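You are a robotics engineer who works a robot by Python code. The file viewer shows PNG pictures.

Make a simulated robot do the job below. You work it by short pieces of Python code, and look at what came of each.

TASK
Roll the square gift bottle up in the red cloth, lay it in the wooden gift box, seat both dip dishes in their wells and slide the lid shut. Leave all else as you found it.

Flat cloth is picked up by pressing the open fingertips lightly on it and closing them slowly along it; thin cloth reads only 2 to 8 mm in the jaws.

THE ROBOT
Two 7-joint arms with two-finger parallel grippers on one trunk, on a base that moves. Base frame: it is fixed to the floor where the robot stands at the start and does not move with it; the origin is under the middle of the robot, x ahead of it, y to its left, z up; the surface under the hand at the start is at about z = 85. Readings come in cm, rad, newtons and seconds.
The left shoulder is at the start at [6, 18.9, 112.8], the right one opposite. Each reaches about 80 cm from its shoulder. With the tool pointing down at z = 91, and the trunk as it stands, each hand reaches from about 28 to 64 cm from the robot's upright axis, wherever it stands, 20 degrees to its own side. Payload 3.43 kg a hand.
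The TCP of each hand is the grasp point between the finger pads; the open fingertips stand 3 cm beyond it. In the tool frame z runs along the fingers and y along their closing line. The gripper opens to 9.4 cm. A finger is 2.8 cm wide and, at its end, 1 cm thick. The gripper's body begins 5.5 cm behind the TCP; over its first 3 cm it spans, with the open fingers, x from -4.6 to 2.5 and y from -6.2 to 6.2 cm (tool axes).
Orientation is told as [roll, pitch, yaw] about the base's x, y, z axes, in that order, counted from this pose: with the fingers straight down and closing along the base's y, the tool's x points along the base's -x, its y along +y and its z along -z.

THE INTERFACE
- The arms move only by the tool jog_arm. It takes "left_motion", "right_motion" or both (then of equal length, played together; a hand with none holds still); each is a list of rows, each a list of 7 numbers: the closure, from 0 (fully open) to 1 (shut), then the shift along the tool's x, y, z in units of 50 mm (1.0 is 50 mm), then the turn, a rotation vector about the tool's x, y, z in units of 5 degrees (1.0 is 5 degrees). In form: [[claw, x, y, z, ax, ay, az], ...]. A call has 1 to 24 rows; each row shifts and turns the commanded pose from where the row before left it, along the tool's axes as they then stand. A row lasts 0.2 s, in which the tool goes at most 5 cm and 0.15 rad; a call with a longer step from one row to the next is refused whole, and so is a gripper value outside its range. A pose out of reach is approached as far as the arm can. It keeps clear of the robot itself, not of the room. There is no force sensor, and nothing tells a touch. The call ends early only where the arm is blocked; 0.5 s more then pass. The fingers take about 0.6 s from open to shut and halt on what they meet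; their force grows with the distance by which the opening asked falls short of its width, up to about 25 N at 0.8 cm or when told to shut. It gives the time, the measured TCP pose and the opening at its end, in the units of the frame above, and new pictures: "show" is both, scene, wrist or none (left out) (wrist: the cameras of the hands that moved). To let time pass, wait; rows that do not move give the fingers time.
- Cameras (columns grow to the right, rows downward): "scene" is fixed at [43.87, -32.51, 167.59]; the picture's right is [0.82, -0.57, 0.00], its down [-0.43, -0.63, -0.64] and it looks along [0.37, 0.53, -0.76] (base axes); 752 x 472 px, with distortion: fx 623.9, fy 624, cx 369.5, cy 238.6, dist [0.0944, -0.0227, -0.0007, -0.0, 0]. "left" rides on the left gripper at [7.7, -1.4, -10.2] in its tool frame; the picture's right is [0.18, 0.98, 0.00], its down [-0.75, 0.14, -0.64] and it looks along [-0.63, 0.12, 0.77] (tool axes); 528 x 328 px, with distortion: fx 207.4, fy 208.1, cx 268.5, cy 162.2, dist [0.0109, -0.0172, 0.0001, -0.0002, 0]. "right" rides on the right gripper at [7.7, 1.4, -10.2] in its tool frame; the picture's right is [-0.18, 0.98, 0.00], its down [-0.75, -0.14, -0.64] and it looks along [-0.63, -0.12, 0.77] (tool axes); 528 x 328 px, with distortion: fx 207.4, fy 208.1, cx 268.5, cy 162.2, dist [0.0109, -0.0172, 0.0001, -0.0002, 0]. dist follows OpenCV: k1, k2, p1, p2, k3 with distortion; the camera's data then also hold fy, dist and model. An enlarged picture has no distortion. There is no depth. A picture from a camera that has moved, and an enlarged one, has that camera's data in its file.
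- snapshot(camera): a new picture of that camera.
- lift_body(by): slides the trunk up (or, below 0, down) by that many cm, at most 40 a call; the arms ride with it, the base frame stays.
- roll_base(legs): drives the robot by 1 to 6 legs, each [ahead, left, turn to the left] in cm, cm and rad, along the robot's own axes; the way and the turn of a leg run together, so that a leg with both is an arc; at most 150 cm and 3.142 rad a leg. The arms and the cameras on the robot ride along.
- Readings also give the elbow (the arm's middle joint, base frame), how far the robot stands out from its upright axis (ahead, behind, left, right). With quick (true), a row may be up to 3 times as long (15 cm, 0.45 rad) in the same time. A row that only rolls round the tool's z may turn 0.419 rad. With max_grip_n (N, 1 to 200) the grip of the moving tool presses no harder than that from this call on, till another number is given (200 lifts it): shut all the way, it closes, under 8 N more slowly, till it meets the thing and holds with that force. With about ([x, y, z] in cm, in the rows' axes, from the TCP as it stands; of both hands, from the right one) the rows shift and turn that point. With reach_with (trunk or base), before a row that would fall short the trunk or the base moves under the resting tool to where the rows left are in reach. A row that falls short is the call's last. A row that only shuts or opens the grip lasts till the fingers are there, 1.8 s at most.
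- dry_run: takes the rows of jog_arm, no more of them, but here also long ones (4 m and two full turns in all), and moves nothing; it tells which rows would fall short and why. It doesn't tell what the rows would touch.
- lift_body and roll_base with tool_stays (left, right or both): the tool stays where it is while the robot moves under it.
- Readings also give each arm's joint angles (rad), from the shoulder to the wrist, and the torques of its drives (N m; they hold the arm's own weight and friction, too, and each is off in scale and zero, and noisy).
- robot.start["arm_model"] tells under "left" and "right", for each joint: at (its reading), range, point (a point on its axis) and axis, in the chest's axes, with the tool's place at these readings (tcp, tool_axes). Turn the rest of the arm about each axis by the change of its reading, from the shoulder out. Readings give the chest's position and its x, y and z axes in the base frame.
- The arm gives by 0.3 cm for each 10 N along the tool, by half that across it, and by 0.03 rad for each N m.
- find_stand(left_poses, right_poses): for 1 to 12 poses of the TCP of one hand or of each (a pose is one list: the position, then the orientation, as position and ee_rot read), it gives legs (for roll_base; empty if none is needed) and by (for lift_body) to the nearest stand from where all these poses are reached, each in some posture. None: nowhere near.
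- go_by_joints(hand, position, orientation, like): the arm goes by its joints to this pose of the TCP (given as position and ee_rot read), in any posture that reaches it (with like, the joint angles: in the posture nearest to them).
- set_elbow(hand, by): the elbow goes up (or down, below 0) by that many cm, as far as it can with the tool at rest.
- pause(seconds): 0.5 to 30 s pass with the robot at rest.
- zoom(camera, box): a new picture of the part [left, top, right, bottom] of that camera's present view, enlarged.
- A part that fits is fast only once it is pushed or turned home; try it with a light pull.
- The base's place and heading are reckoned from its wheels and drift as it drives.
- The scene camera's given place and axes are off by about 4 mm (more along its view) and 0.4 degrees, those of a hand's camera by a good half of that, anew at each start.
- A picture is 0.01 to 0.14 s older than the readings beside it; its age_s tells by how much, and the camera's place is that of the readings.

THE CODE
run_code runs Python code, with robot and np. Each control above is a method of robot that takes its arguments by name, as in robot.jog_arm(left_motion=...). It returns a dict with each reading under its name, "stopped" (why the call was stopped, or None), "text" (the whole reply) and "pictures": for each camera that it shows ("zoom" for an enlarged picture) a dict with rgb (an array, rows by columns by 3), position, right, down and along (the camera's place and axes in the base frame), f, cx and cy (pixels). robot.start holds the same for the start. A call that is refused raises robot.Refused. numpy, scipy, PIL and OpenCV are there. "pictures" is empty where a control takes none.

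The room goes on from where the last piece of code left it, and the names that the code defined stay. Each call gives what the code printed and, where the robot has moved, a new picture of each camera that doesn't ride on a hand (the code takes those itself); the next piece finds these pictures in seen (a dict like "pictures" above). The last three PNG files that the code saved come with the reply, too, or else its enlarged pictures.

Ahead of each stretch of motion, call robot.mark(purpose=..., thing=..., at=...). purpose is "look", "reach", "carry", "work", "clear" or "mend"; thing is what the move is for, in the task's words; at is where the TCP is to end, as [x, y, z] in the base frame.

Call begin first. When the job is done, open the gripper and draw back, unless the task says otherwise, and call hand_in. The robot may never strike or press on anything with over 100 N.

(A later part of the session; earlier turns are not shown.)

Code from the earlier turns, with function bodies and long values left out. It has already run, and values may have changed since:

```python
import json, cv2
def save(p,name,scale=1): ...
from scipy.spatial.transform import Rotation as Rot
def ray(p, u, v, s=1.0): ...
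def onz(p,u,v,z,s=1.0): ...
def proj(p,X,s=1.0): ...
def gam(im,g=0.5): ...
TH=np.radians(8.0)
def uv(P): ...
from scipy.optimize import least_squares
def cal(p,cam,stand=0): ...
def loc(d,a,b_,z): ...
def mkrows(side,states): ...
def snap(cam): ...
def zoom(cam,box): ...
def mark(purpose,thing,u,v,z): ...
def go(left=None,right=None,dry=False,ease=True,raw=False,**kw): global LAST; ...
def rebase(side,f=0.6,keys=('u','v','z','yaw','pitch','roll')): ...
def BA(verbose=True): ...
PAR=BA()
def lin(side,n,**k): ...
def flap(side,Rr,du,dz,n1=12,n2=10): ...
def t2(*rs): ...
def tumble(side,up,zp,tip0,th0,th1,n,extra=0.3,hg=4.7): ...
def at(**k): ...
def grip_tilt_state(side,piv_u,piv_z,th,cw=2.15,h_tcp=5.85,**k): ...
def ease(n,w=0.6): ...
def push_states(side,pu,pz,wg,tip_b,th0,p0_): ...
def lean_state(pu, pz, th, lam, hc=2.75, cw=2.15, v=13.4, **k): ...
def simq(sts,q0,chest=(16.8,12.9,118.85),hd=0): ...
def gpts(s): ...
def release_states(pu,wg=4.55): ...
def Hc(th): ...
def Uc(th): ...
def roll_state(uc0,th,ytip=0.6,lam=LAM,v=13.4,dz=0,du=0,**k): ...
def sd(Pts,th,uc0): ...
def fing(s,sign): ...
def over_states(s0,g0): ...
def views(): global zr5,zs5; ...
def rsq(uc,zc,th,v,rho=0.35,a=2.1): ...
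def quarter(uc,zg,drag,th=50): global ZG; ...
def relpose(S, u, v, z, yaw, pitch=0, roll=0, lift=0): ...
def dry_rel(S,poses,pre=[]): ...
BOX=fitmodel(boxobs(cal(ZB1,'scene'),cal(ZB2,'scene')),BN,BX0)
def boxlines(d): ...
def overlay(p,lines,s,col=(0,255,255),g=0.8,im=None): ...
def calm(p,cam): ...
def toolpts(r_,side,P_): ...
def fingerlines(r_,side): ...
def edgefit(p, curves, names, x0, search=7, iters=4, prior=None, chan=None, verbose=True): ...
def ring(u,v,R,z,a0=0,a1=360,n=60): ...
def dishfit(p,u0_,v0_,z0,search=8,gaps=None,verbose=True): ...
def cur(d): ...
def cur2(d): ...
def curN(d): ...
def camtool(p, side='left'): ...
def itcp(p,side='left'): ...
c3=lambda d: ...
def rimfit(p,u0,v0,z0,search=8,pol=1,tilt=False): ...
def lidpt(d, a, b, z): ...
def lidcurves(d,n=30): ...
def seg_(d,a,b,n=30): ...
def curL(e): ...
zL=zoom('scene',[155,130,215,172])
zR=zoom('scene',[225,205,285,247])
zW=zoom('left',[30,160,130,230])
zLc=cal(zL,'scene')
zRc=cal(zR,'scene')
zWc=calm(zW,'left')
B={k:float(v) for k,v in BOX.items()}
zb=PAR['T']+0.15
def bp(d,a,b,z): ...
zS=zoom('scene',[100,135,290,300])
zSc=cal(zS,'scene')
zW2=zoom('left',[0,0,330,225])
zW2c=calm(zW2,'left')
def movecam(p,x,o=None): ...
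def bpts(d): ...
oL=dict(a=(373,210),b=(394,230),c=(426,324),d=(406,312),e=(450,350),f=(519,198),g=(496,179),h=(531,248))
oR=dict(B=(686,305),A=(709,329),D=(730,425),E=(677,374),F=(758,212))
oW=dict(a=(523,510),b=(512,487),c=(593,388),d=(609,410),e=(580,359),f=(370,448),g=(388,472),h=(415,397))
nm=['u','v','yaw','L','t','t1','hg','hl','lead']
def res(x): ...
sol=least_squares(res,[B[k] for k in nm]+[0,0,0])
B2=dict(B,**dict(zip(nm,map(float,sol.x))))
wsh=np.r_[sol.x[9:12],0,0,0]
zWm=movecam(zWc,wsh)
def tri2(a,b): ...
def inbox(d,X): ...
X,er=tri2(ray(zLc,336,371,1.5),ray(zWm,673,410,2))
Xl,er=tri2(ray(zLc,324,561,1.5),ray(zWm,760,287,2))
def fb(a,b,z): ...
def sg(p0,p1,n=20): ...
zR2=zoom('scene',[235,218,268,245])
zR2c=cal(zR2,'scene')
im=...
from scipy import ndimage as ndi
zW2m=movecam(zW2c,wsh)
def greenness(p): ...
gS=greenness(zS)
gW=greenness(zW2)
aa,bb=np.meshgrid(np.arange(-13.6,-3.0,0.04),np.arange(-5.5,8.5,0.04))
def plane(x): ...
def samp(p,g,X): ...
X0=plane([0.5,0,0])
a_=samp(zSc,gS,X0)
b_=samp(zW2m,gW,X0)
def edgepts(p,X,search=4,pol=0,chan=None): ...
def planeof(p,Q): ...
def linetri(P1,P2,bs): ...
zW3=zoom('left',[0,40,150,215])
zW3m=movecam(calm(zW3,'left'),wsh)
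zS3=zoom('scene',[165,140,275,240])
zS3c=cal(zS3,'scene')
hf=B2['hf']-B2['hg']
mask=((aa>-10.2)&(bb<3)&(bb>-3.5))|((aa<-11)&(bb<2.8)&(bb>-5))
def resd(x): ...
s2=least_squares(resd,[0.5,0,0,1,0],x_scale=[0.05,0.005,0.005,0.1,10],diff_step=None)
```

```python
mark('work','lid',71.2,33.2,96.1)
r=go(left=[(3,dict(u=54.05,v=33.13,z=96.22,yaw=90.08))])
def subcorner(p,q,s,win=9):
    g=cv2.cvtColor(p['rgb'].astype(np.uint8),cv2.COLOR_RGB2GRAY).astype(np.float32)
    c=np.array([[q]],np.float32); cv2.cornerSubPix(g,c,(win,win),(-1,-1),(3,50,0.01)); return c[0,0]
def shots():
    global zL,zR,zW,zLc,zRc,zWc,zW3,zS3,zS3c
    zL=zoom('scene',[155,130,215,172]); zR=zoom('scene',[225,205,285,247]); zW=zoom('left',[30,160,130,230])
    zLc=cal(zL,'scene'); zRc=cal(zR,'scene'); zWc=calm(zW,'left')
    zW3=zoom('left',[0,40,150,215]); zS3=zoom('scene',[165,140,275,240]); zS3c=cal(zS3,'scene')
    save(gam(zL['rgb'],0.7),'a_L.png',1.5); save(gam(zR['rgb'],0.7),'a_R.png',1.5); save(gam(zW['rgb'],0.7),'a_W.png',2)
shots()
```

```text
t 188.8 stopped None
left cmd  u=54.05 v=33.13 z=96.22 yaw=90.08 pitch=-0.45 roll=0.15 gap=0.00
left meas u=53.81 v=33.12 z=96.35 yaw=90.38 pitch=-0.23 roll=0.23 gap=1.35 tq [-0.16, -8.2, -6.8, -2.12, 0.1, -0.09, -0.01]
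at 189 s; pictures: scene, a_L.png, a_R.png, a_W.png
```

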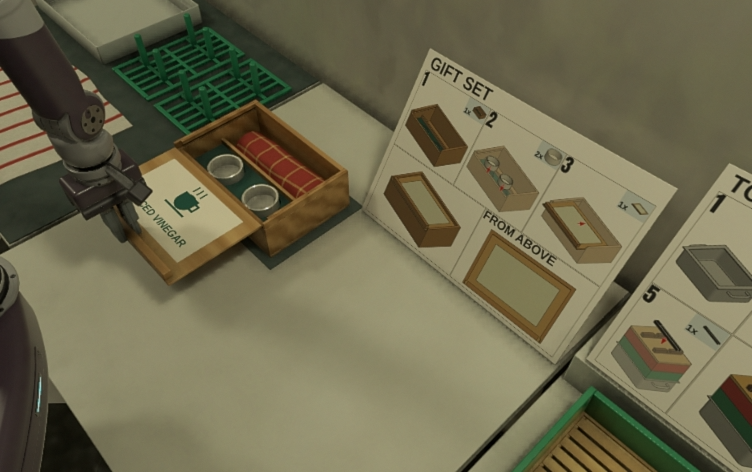

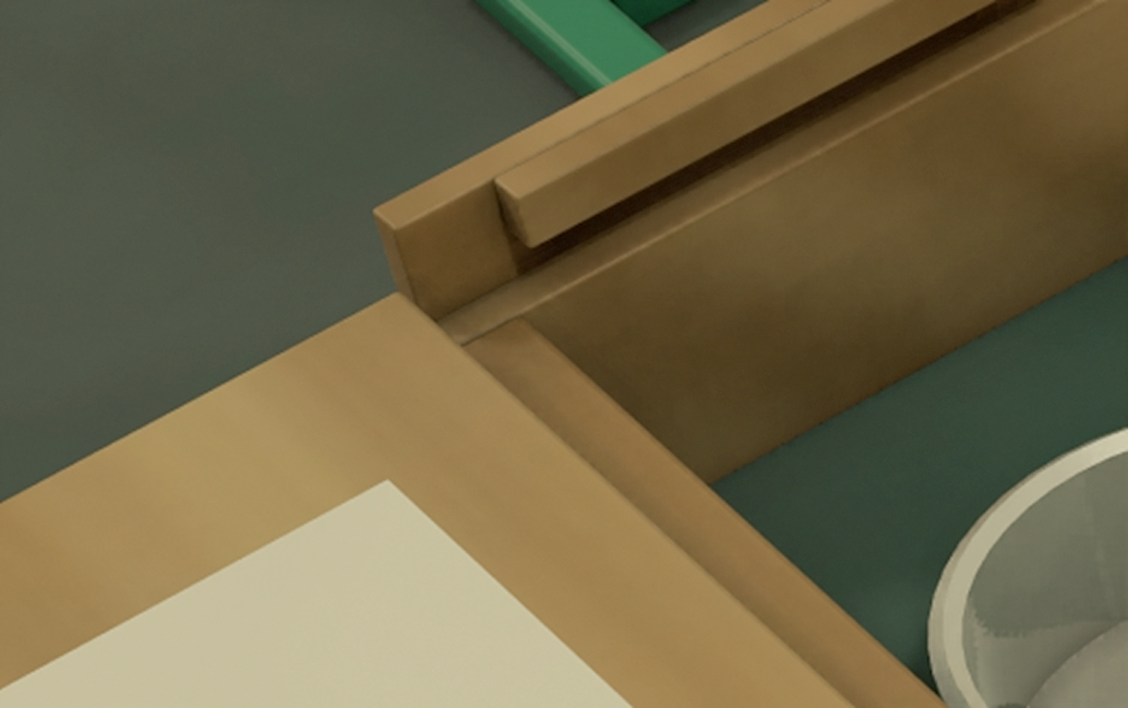

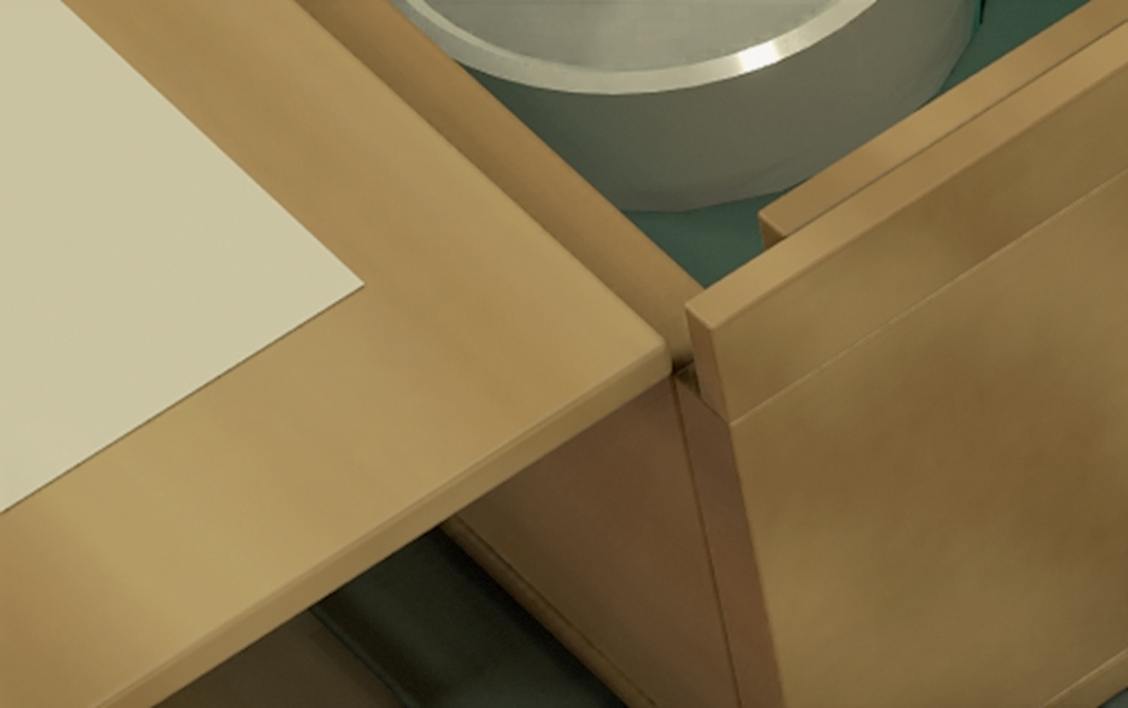

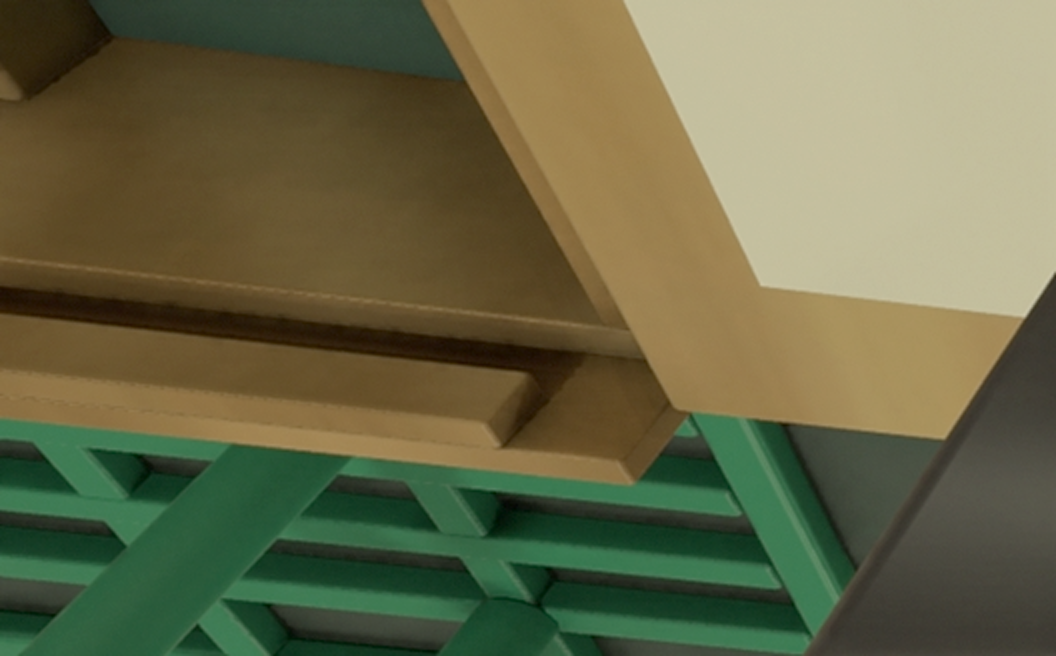

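```python
def camfit(oW,s=2,p=None):
    p=p or zWc; P=bpts(B2)
    def res(x):
        w=movecam(p,np.r_[x,0,0,0]); r_=[]
        for k,q in oW.items():
            X=bp(B2,*P[k]); r_+=list((proj(w,X,s)[0]-q)/(w['f']*s)*np.linalg.norm(X-w['position']))
        return np.r_[r_,(x-wsh[:3])*0.1]
    so=least_squares(res,wsh[:3]); print('cam shift',uv(so.x).round(3),'rms',np.sqrt((so.fun**2).mean()).round(3)); return np.r_[so.x,0,0,0]
w2=camfit(dict(a=(634,484),b=(624,461),f=(483,421),g=(501,447),h=(528,373))); zWm=movecam(zWc,w2)
X,er=tri2(ray(zLc,398,291,1.5),ray(zWm,673,410,2)); print('lid corner L',inbox(B2,X).round(3),er.round(3))
Xl,er=tri2(ray(zLc,388,479,1.5),ray(zWm,760,287,2)); print('label corner L',inbox(B2,Xl).round(3),er.round(3))
print('R corner at same z',inbox(B2,onz(zRc,665,337,X[2],1.5)).round(3),'label R',inbox(B2,onz(zRc,364,284,Xl[2],1.5)).round(3))
```

```text
cam shift [ 0.055  0.294 -0.143] rms 0.014
lid corner L [-0.242 12.402  0.798] 0.007
label corner L [-1.872  9.969  0.832] 0.007
R corner at same z [ -0.13  -12.331   0.798] label R [-1.824 -9.889  0.832]
at 189 s; pictures: none, as the robot has not moved
```

```python
r=go(left=[(1,dict(u=54.4,z=96.17,yaw=90.0)),(3,dict(u=54.95,v=33.13,z=96.03,yaw=89.95))])
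shots()
```

```text
t 189.9 stopped None
left cmd  u=54.95 v=33.13 z=96.03 yaw=89.95 pitch=-0.45 roll=0.15 gap=0.00
left meas u=54.73 v=33.13 z=96.02 yaw=90.38 pitch=-0.23 roll=0.23 gap=1.35 tq [0.41, -7.75, -6.89, -2.47, 0.12, -0.03, -0.01]
at 190 s; pictures: scene, a_L.png, a_R.png, a_W.png
```

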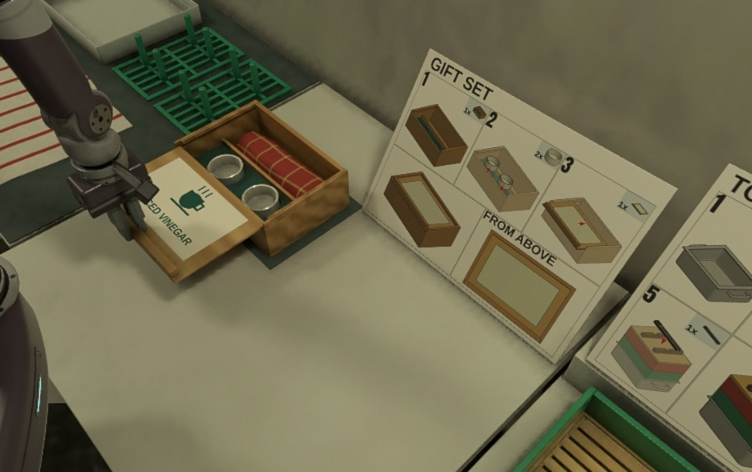

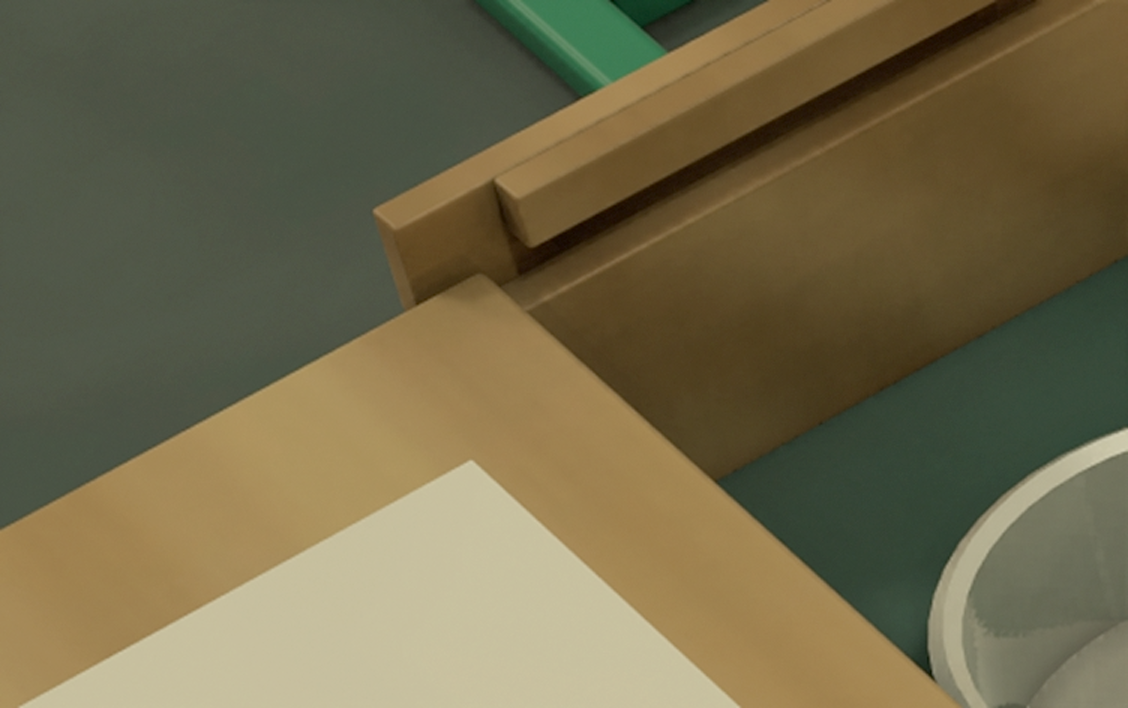

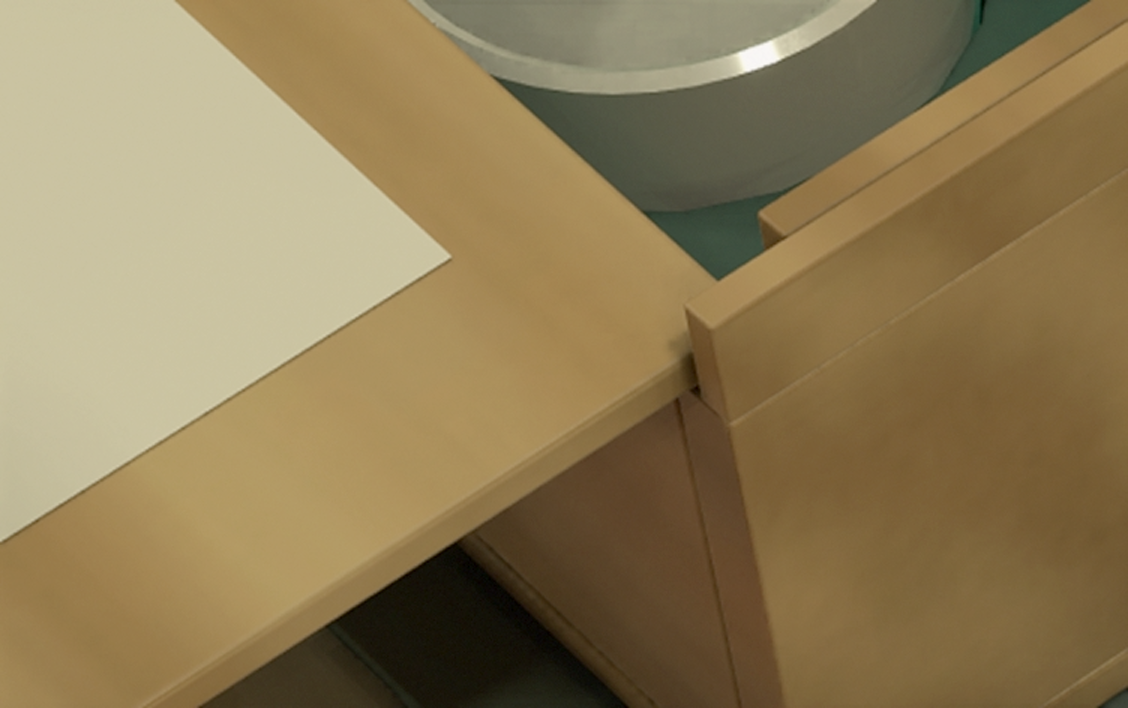

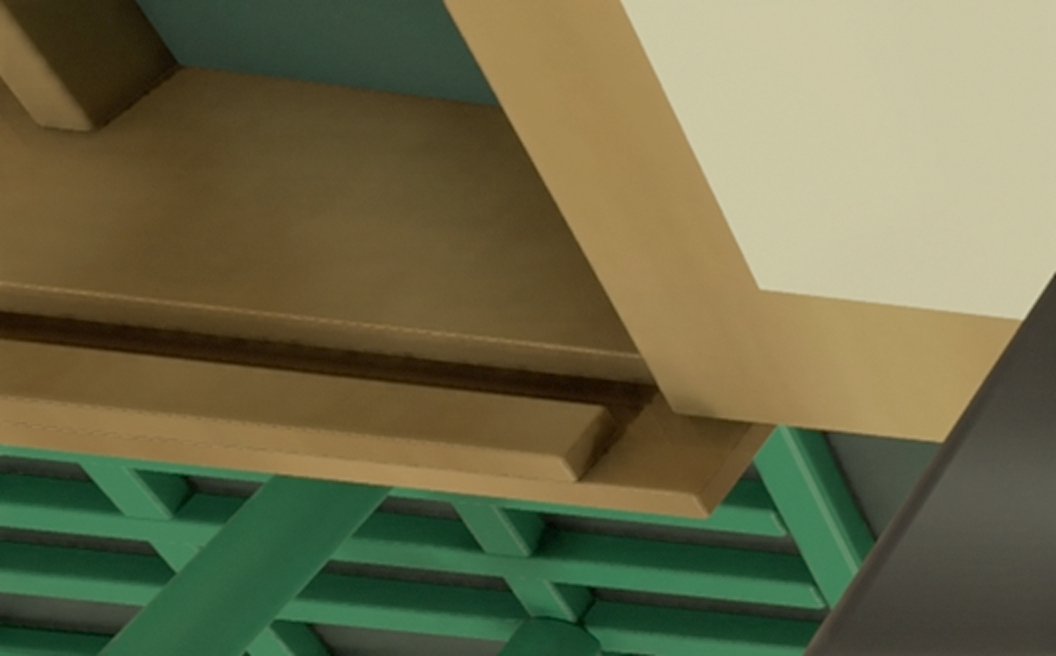

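```python
w2=camfit(dict(a=(710,518),b=(699,495),f=(561,455),g=(579,481),h=(604,406))); zWm=movecam(zWc,w2)
X,er=tri2(ray(zLc,481,273,1.5),ray(zWm,673,413,2)); print('lid corner L',inbox(B2,X).round(3),er.round(3))
Xl,er=tri2(ray(zLc,472,460,1.5),ray(zWm,759,290,2)); print('label corner L',inbox(B2,Xl).round(3),er.round(3))
print('label R',inbox(B2,onz(zRc,452,259,Xl[2],1.5)).round(3))
print(itcp(zW), uv(zWm['position']), uv(zWc['position']))
```

```text
cam shift [ 0.044  0.144 -0.225] rms 0.011
lid corner L [ 0.645 12.32   0.568] 0.002
label corner L [-1.001  9.854  0.63 ] 0.014
label R [ -0.948 -10.032   0.63 ]
[54.84615594 33.23045192 96.08536318] [ 56.33498049  25.48783219 106.12925474] [ 56.29088247  25.34364482 106.35384468]
at 190 s; pictures: none, as the robot has not moved
```

```python
r=go(left=[(2,dict(u=55.8,v=33.18,z=96.03)),(6,dict(u=58.2,v=33.22,z=96.05))])
shots()
```

```text
t 191.3 stopped None
left cmd  u=58.20 v=33.22 z=96.05 yaw=89.95 pitch=-0.45 roll=0.15 gap=0.00
left meas u=57.82 v=33.12 z=95.97 yaw=90.38 pitch=-0.23 roll=0.23 gap=1.35 tq [0.37, -8.68, -7.55, -2.94, 0.09, -0.02, 0.0]
at 191 s; pictures: scene, a_L.png, a_R.png, a_W.png
```

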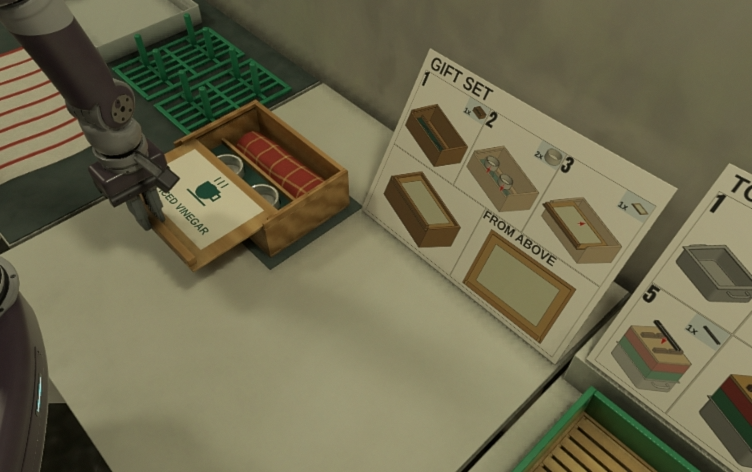

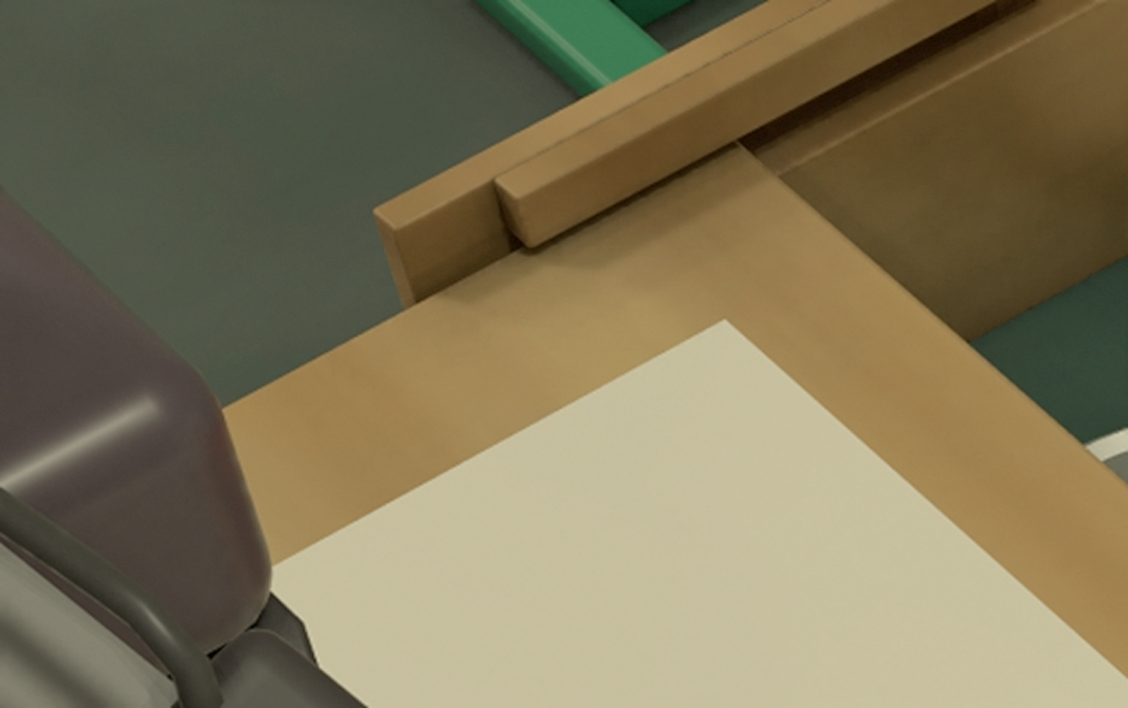

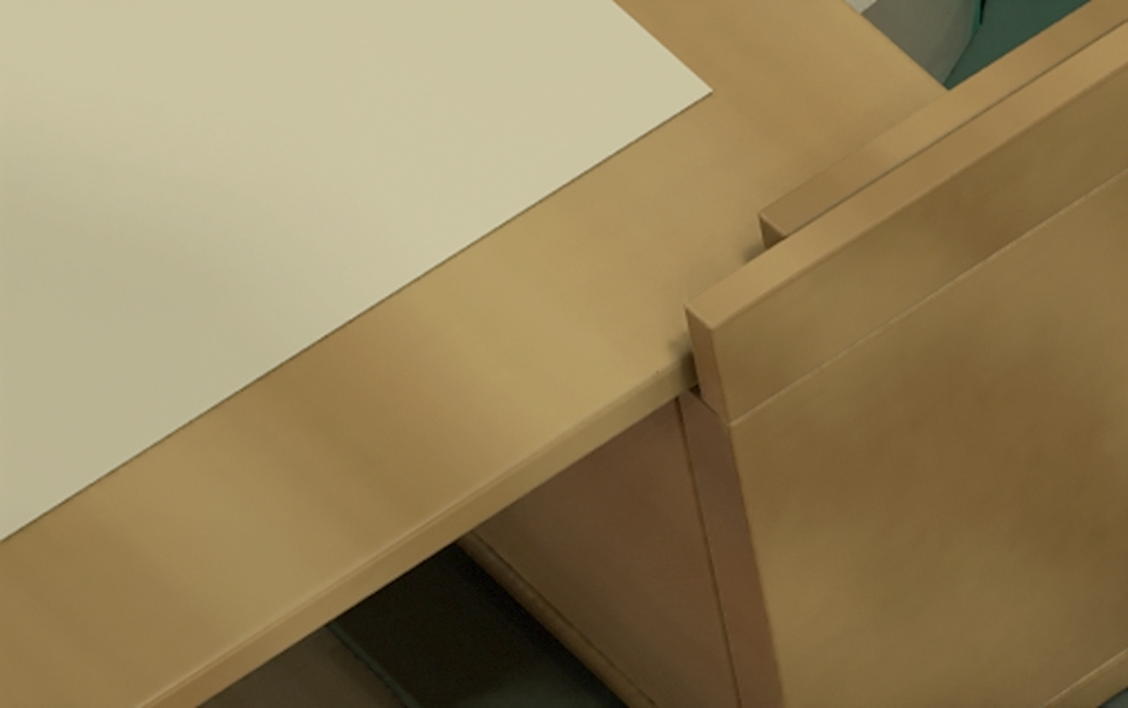

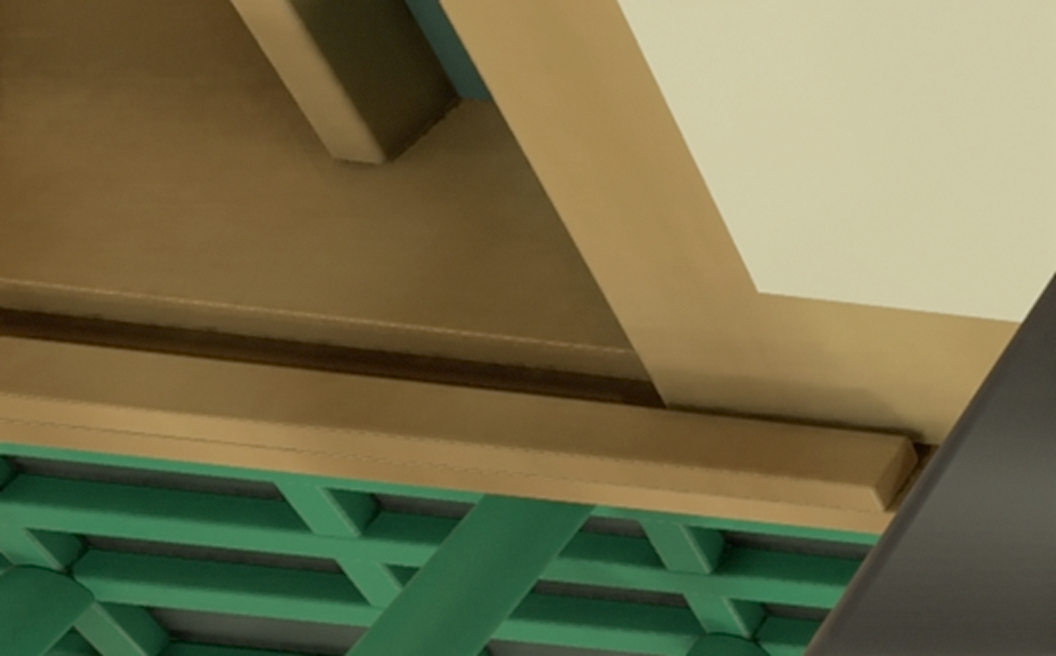

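```python
r=go(left=[(2,dict(u=59.6,v=33.25,z=96.14)),(7,dict(u=66.2,v=33.29,z=96.17)),(12,dict(u=70.7,v=33.32,z=96.17))])
zs=zoom('scene',[170,90,360,270]); save(gam(zs['rgb'],0.7),'a_s.png',1.6)
zW=zoom('left',[30,160,130,230]); zWc=calm(zW,'left'); save(gam(zW['rgb'],0.7),'a_W.png',2)
zB=zoom('scene',[300,150,360,192]); zBc=cal(zB,'scene'); save(gam(zB['rgb'],0.7),'a_B.png',1.5)
```

```text
t 194.0 stopped None
left cmd  u=70.70 v=33.32 z=96.17 yaw=89.95 pitch=-0.45 roll=0.15 gap=0.00
left meas u=70.43 v=33.25 z=96.04 yaw=90.26 pitch=-0.46 roll=0.12 gap=1.35 tq [0.18, -13.53, -9.25, -4.19, -0.18, -0.31, 0.06]
at 194 s; pictures: scene, a_s.png, a_W.png, a_B.png
```

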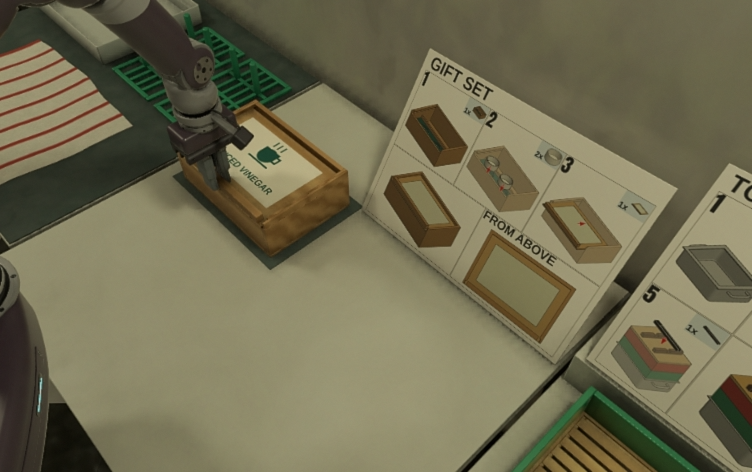

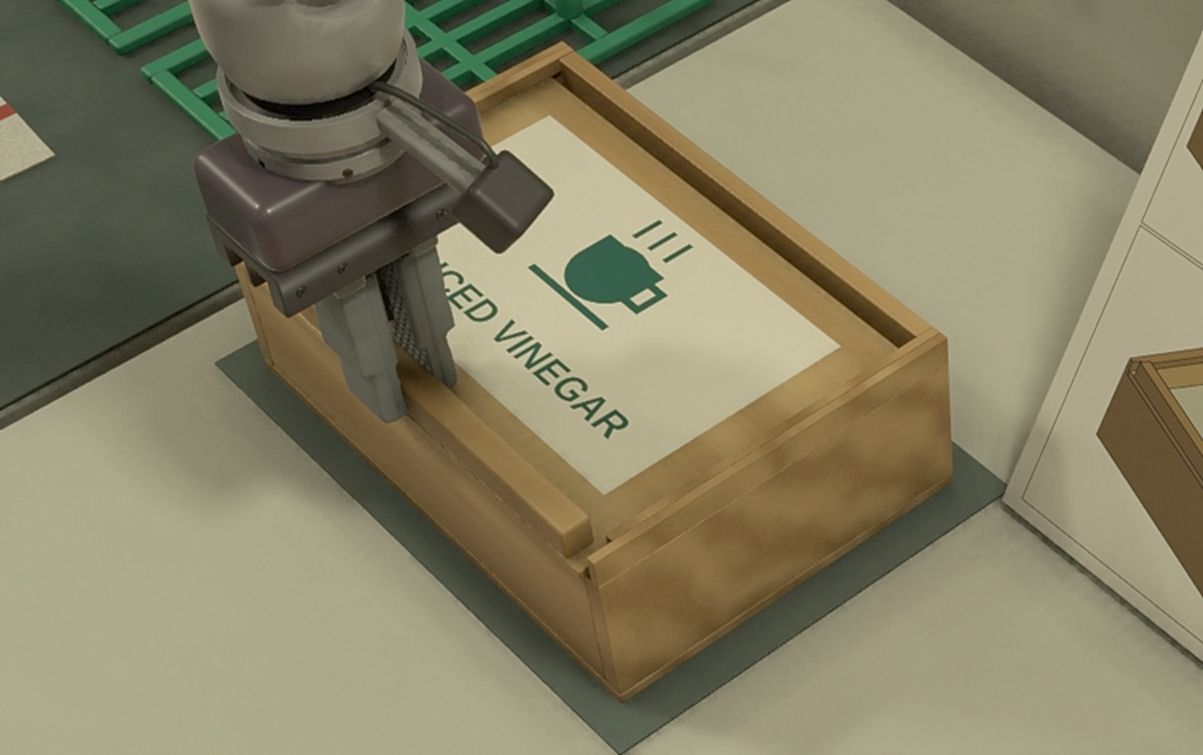

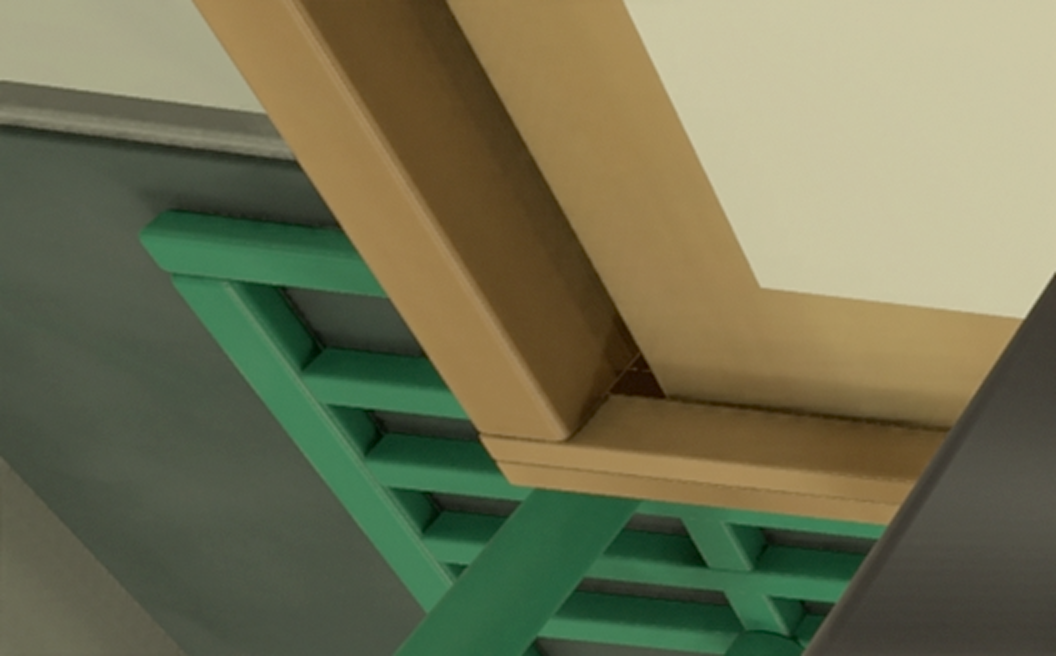

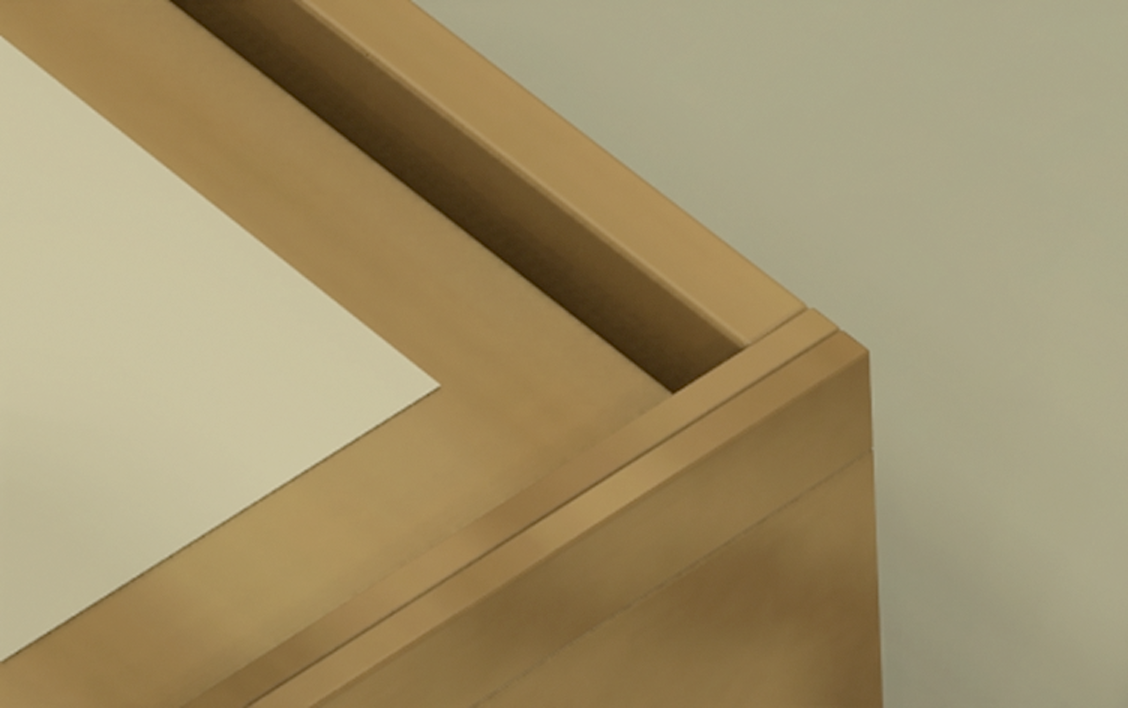

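```python
zt=zb+B2['hg']
lab=inbox(B2,onz(zBc,441,385,zt+0.58,1.5)); wall=inbox(B2,onz(zBc,748,347,zb+B2['H'],1.5)); edge=inbox(B2,onz(zBc,674,393,zt+0.52,1.5)); cor=inbox(B2,onz(zBc,869,351,zb+B2['H'],1.5))
print(lab.round(2),wall.round(2),edge.round(2),cor.round(2))
```

```text
[14.73 -9.78  0.58] [ 16.86 -12.12   1.37] [ 16.43 -11.43   0.52] [ 17.71 -12.99   1.37]
at 194 s; pictures: none, as the robot has not moved
```

```python
r=go(left=[(3,dict(u=71.32,v=33.27,z=96.13))])
zW=zoom('left',[30,160,130,230]); zWc=calm(zW,'left'); save(gam(zW['rgb'],0.7),'a_W.png',2)
zB=zoom('scene',[300,150,360,192]); zBc=cal(zB,'scene'); save(gam(zB['rgb'],0.7),'a_B.png',1.5)
zR=zoom('scene',[225,205,285,247]); zRc=cal(zR,'scene'); save(gam(zR['rgb'],0.7),'a_R.png',1.5)
```

```text
t 194.9 stopped None
left cmd  u=71.32 v=33.27 z=96.13 yaw=89.95 pitch=-0.45 roll=0.15 gap=0.00
left meas u=70.89 v=33.31 z=96.17 yaw=90.32 pitch=-0.29 roll=0.06 gap=1.35 tq [-0.83, -13.13, -10.83, -6.34, 0.12, -1.04, 0.1]
at 195 s; pictures: scene, a_W.png, a_B.png, a_R.png
```

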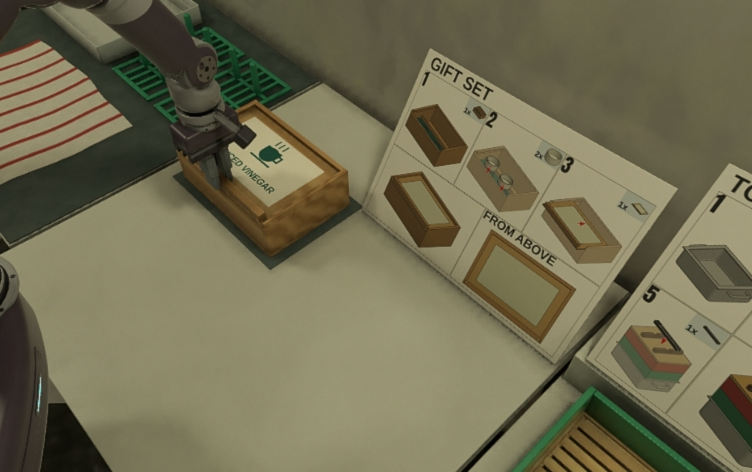

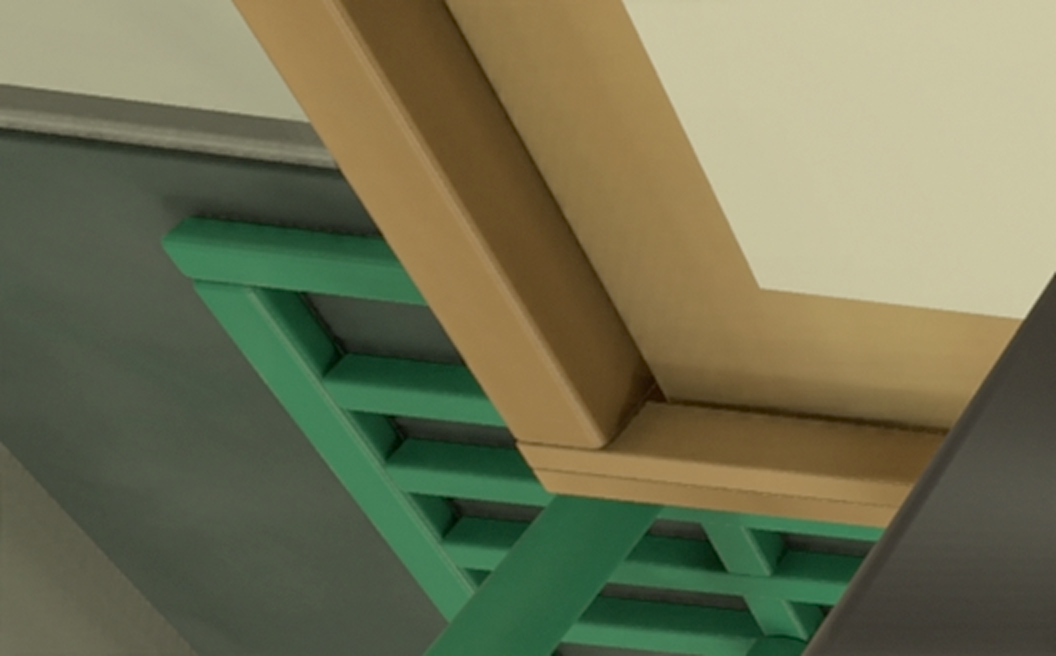

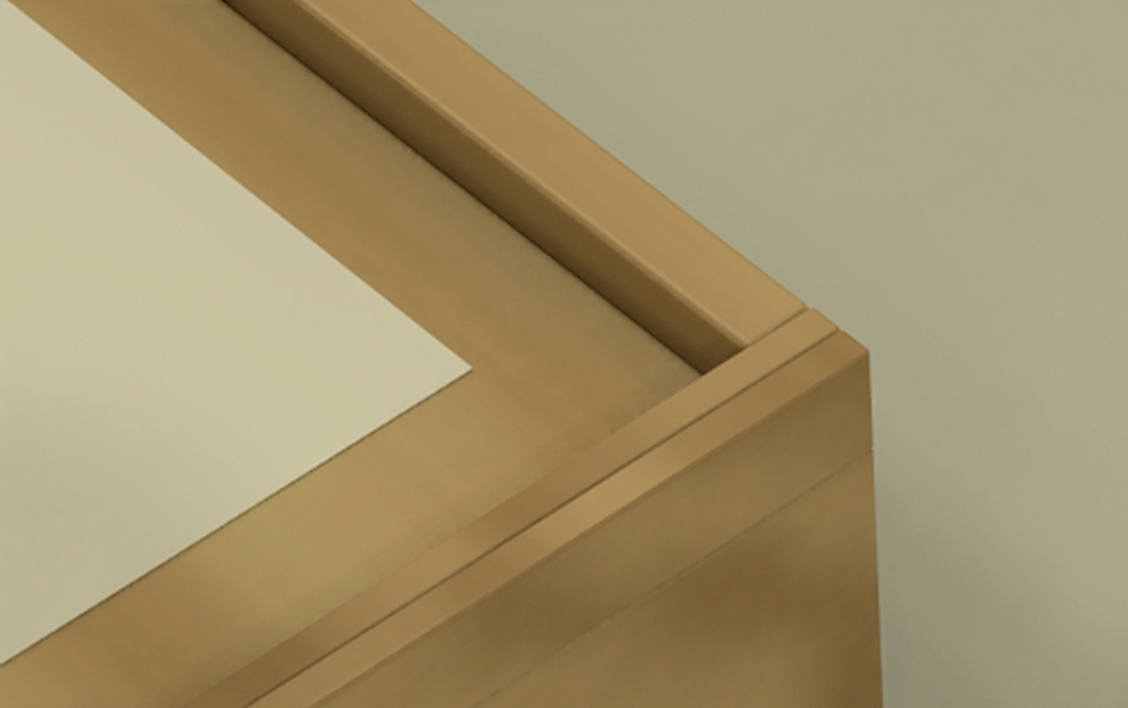

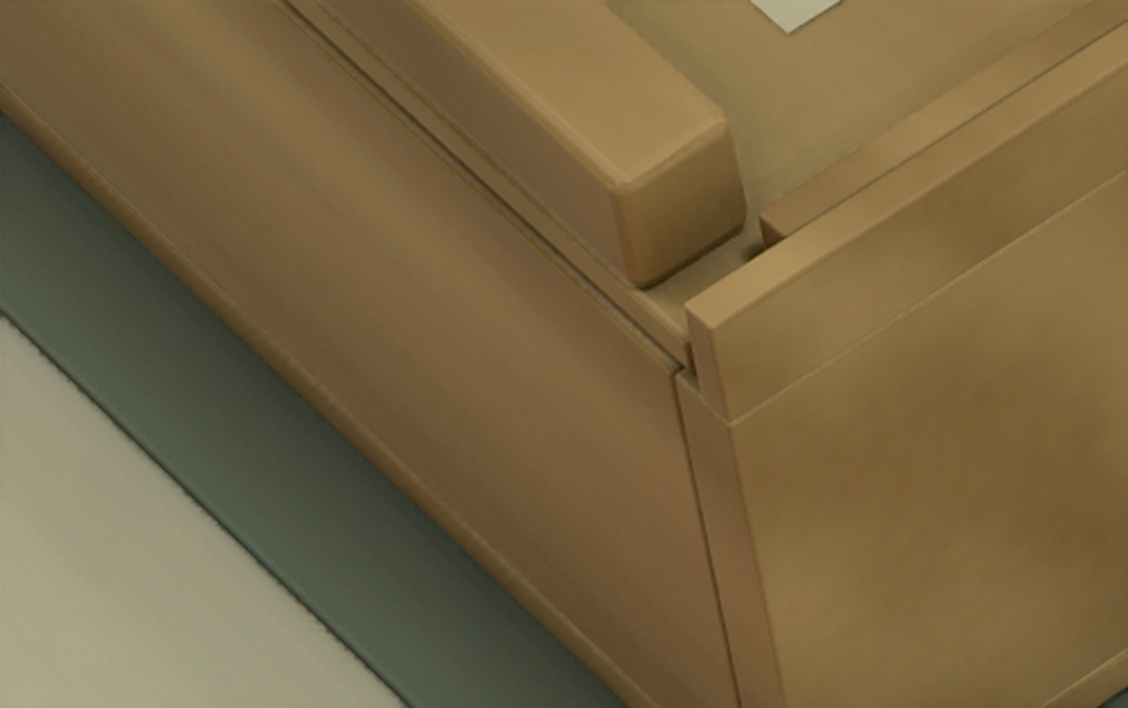

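```python
mark('clear','lid',58.0,33.0,107.0)
r=go(left=[(1,dict(u=71.22,gap=1.6)),(3,dict(u=71.15,z=96.25,gap=3.2)),(6,dict(u=70.9,z=100.5,gap=5.5)),(12,dict(u=58.0,v=33.0,z=107.0,gap=9.4))])
zs=zoom('scene',[165,90,365,275]); zsc=cal(zs,'scene'); save(gam(zs['rgb'],0.7),'a_s.png',1.6)
zB=zoom('scene',[300,150,360,192]); zBc=cal(zB,'scene'); save(gam(zB['rgb'],0.7),'a_B.png',1.2)
zL=zoom('scene',[165,92,275,165]); save(gam(zL['rgb'],0.7),'a_L.png',1.5)
```

```text
t 197.7 stopped None
left cmd  u=58.00 v=33.00 z=107.00 yaw=89.95 pitch=-0.45 roll=0.15 gap=9.40
left meas u=57.62 v=32.97 z=106.93 yaw=90.20 pitch=-0.40 roll=0.23 gap=9.24 tq [-0.31, -6.15, -7.27, -4.47, -0.07, 0.03, 0.05]
at 198 s; pictures: scene, a_s.png, a_B.png, a_L.png
```

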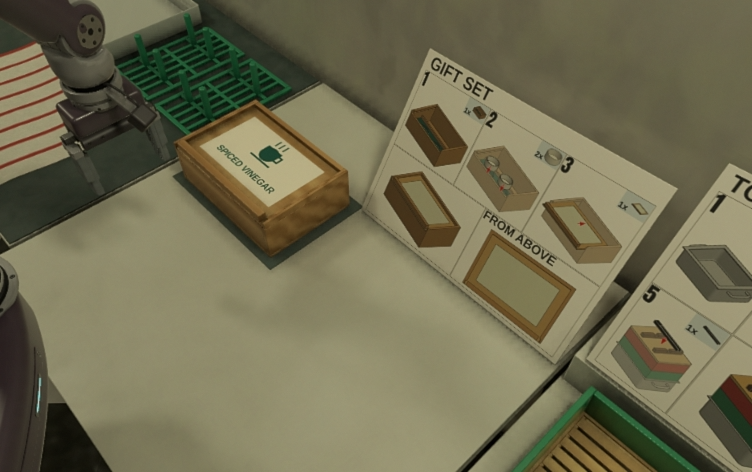

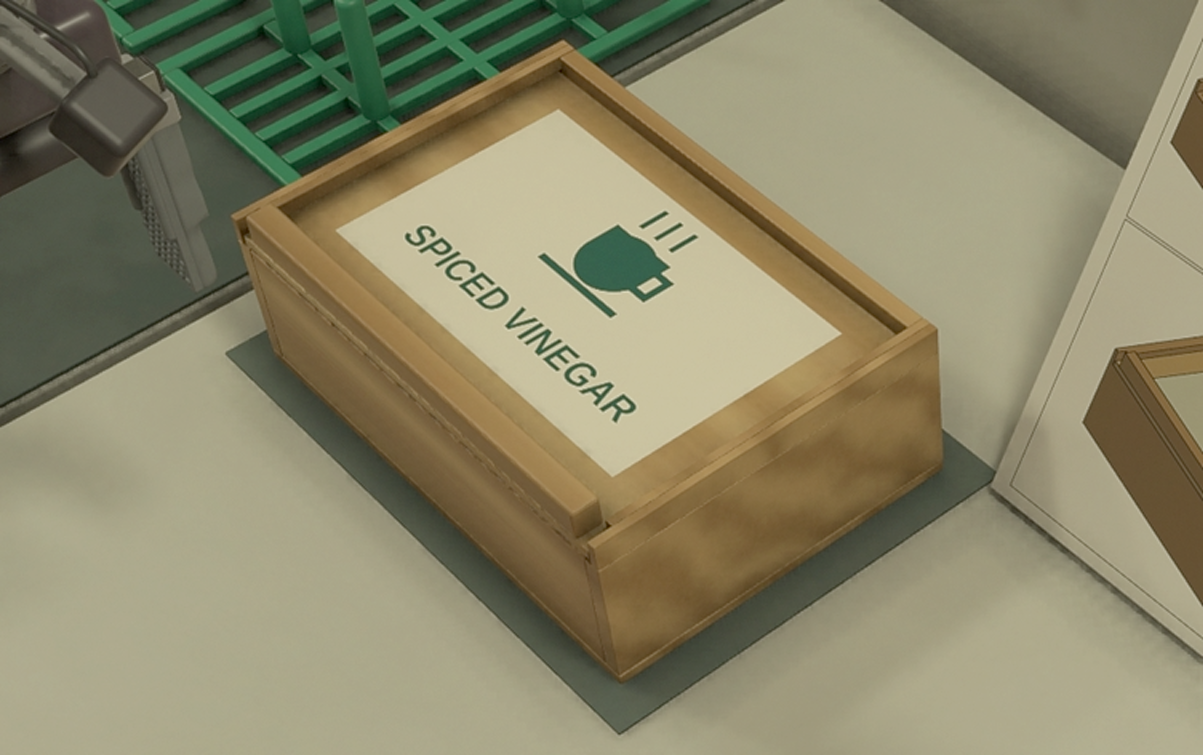

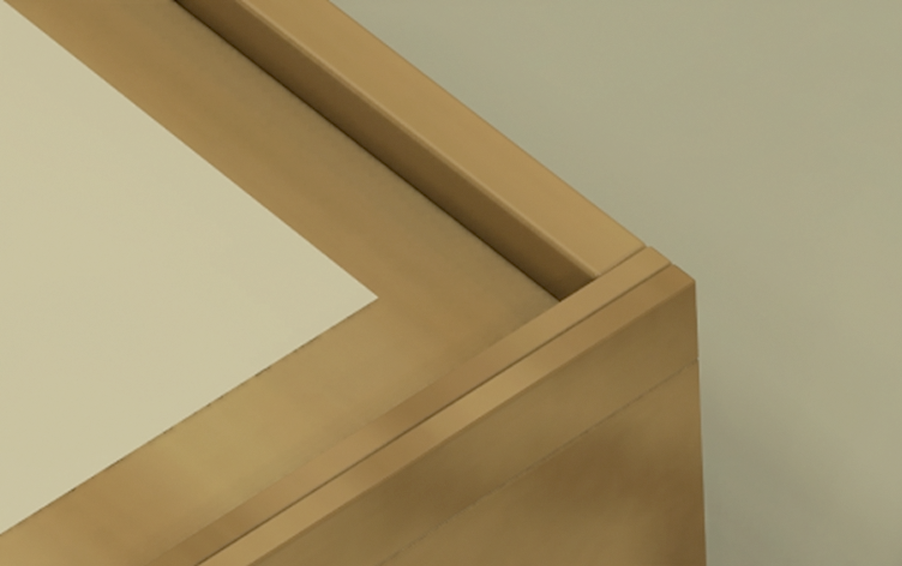

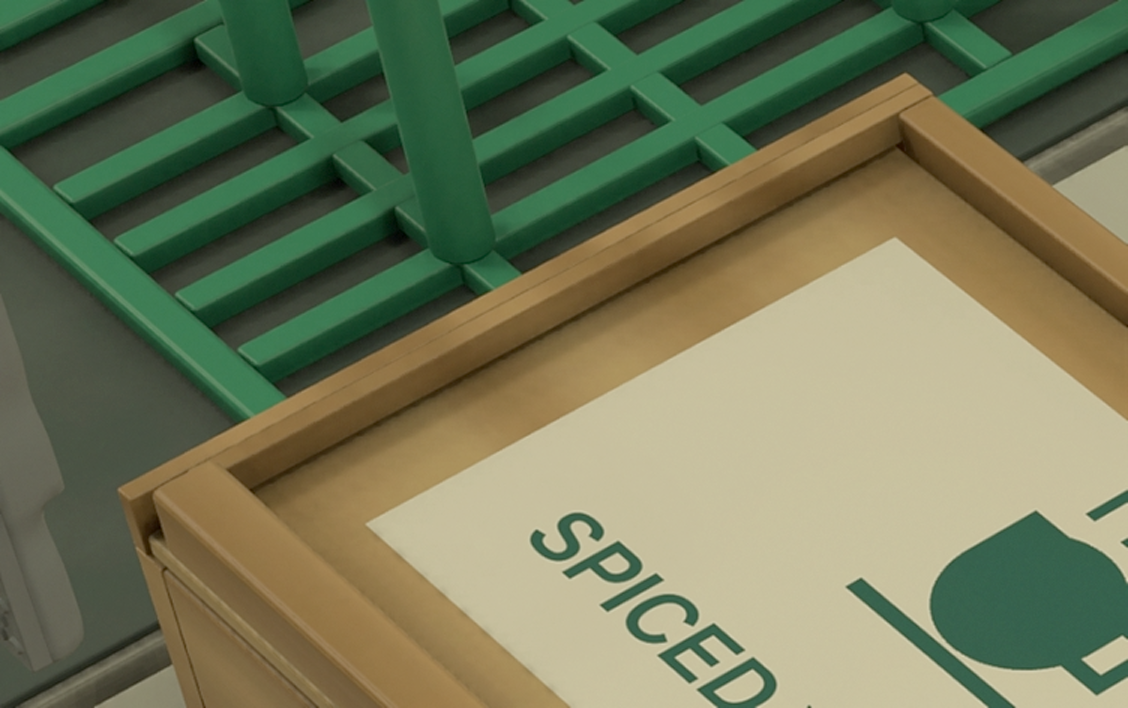

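```python
p0=robot.start['pictures']['scene']['rgb']; p1=snap('scene')['rgb']
save(np.vstack([gam(p0,0.8),gam(p1,0.8)]),'a_cmp.png',1.3)
zt=zb+B2['hg']
print('label corner',inbox(B2,onz(zBc,378,297,zt+0.55,1.2)).round(2),'lid edge',inbox(B2,onz(zBc,562,301,zt+0.49,1.2)).round(2),'wall',inbox(B2,onz(zBc,598,278,zb+B2['H'],1.2)).round(2))
```

```text
label corner [15.11 -9.82  0.55] lid edge [ 16.82 -11.42   0.49] wall [ 16.85 -12.12   1.37]
at 198 s; pictures: a_cmp.png
```

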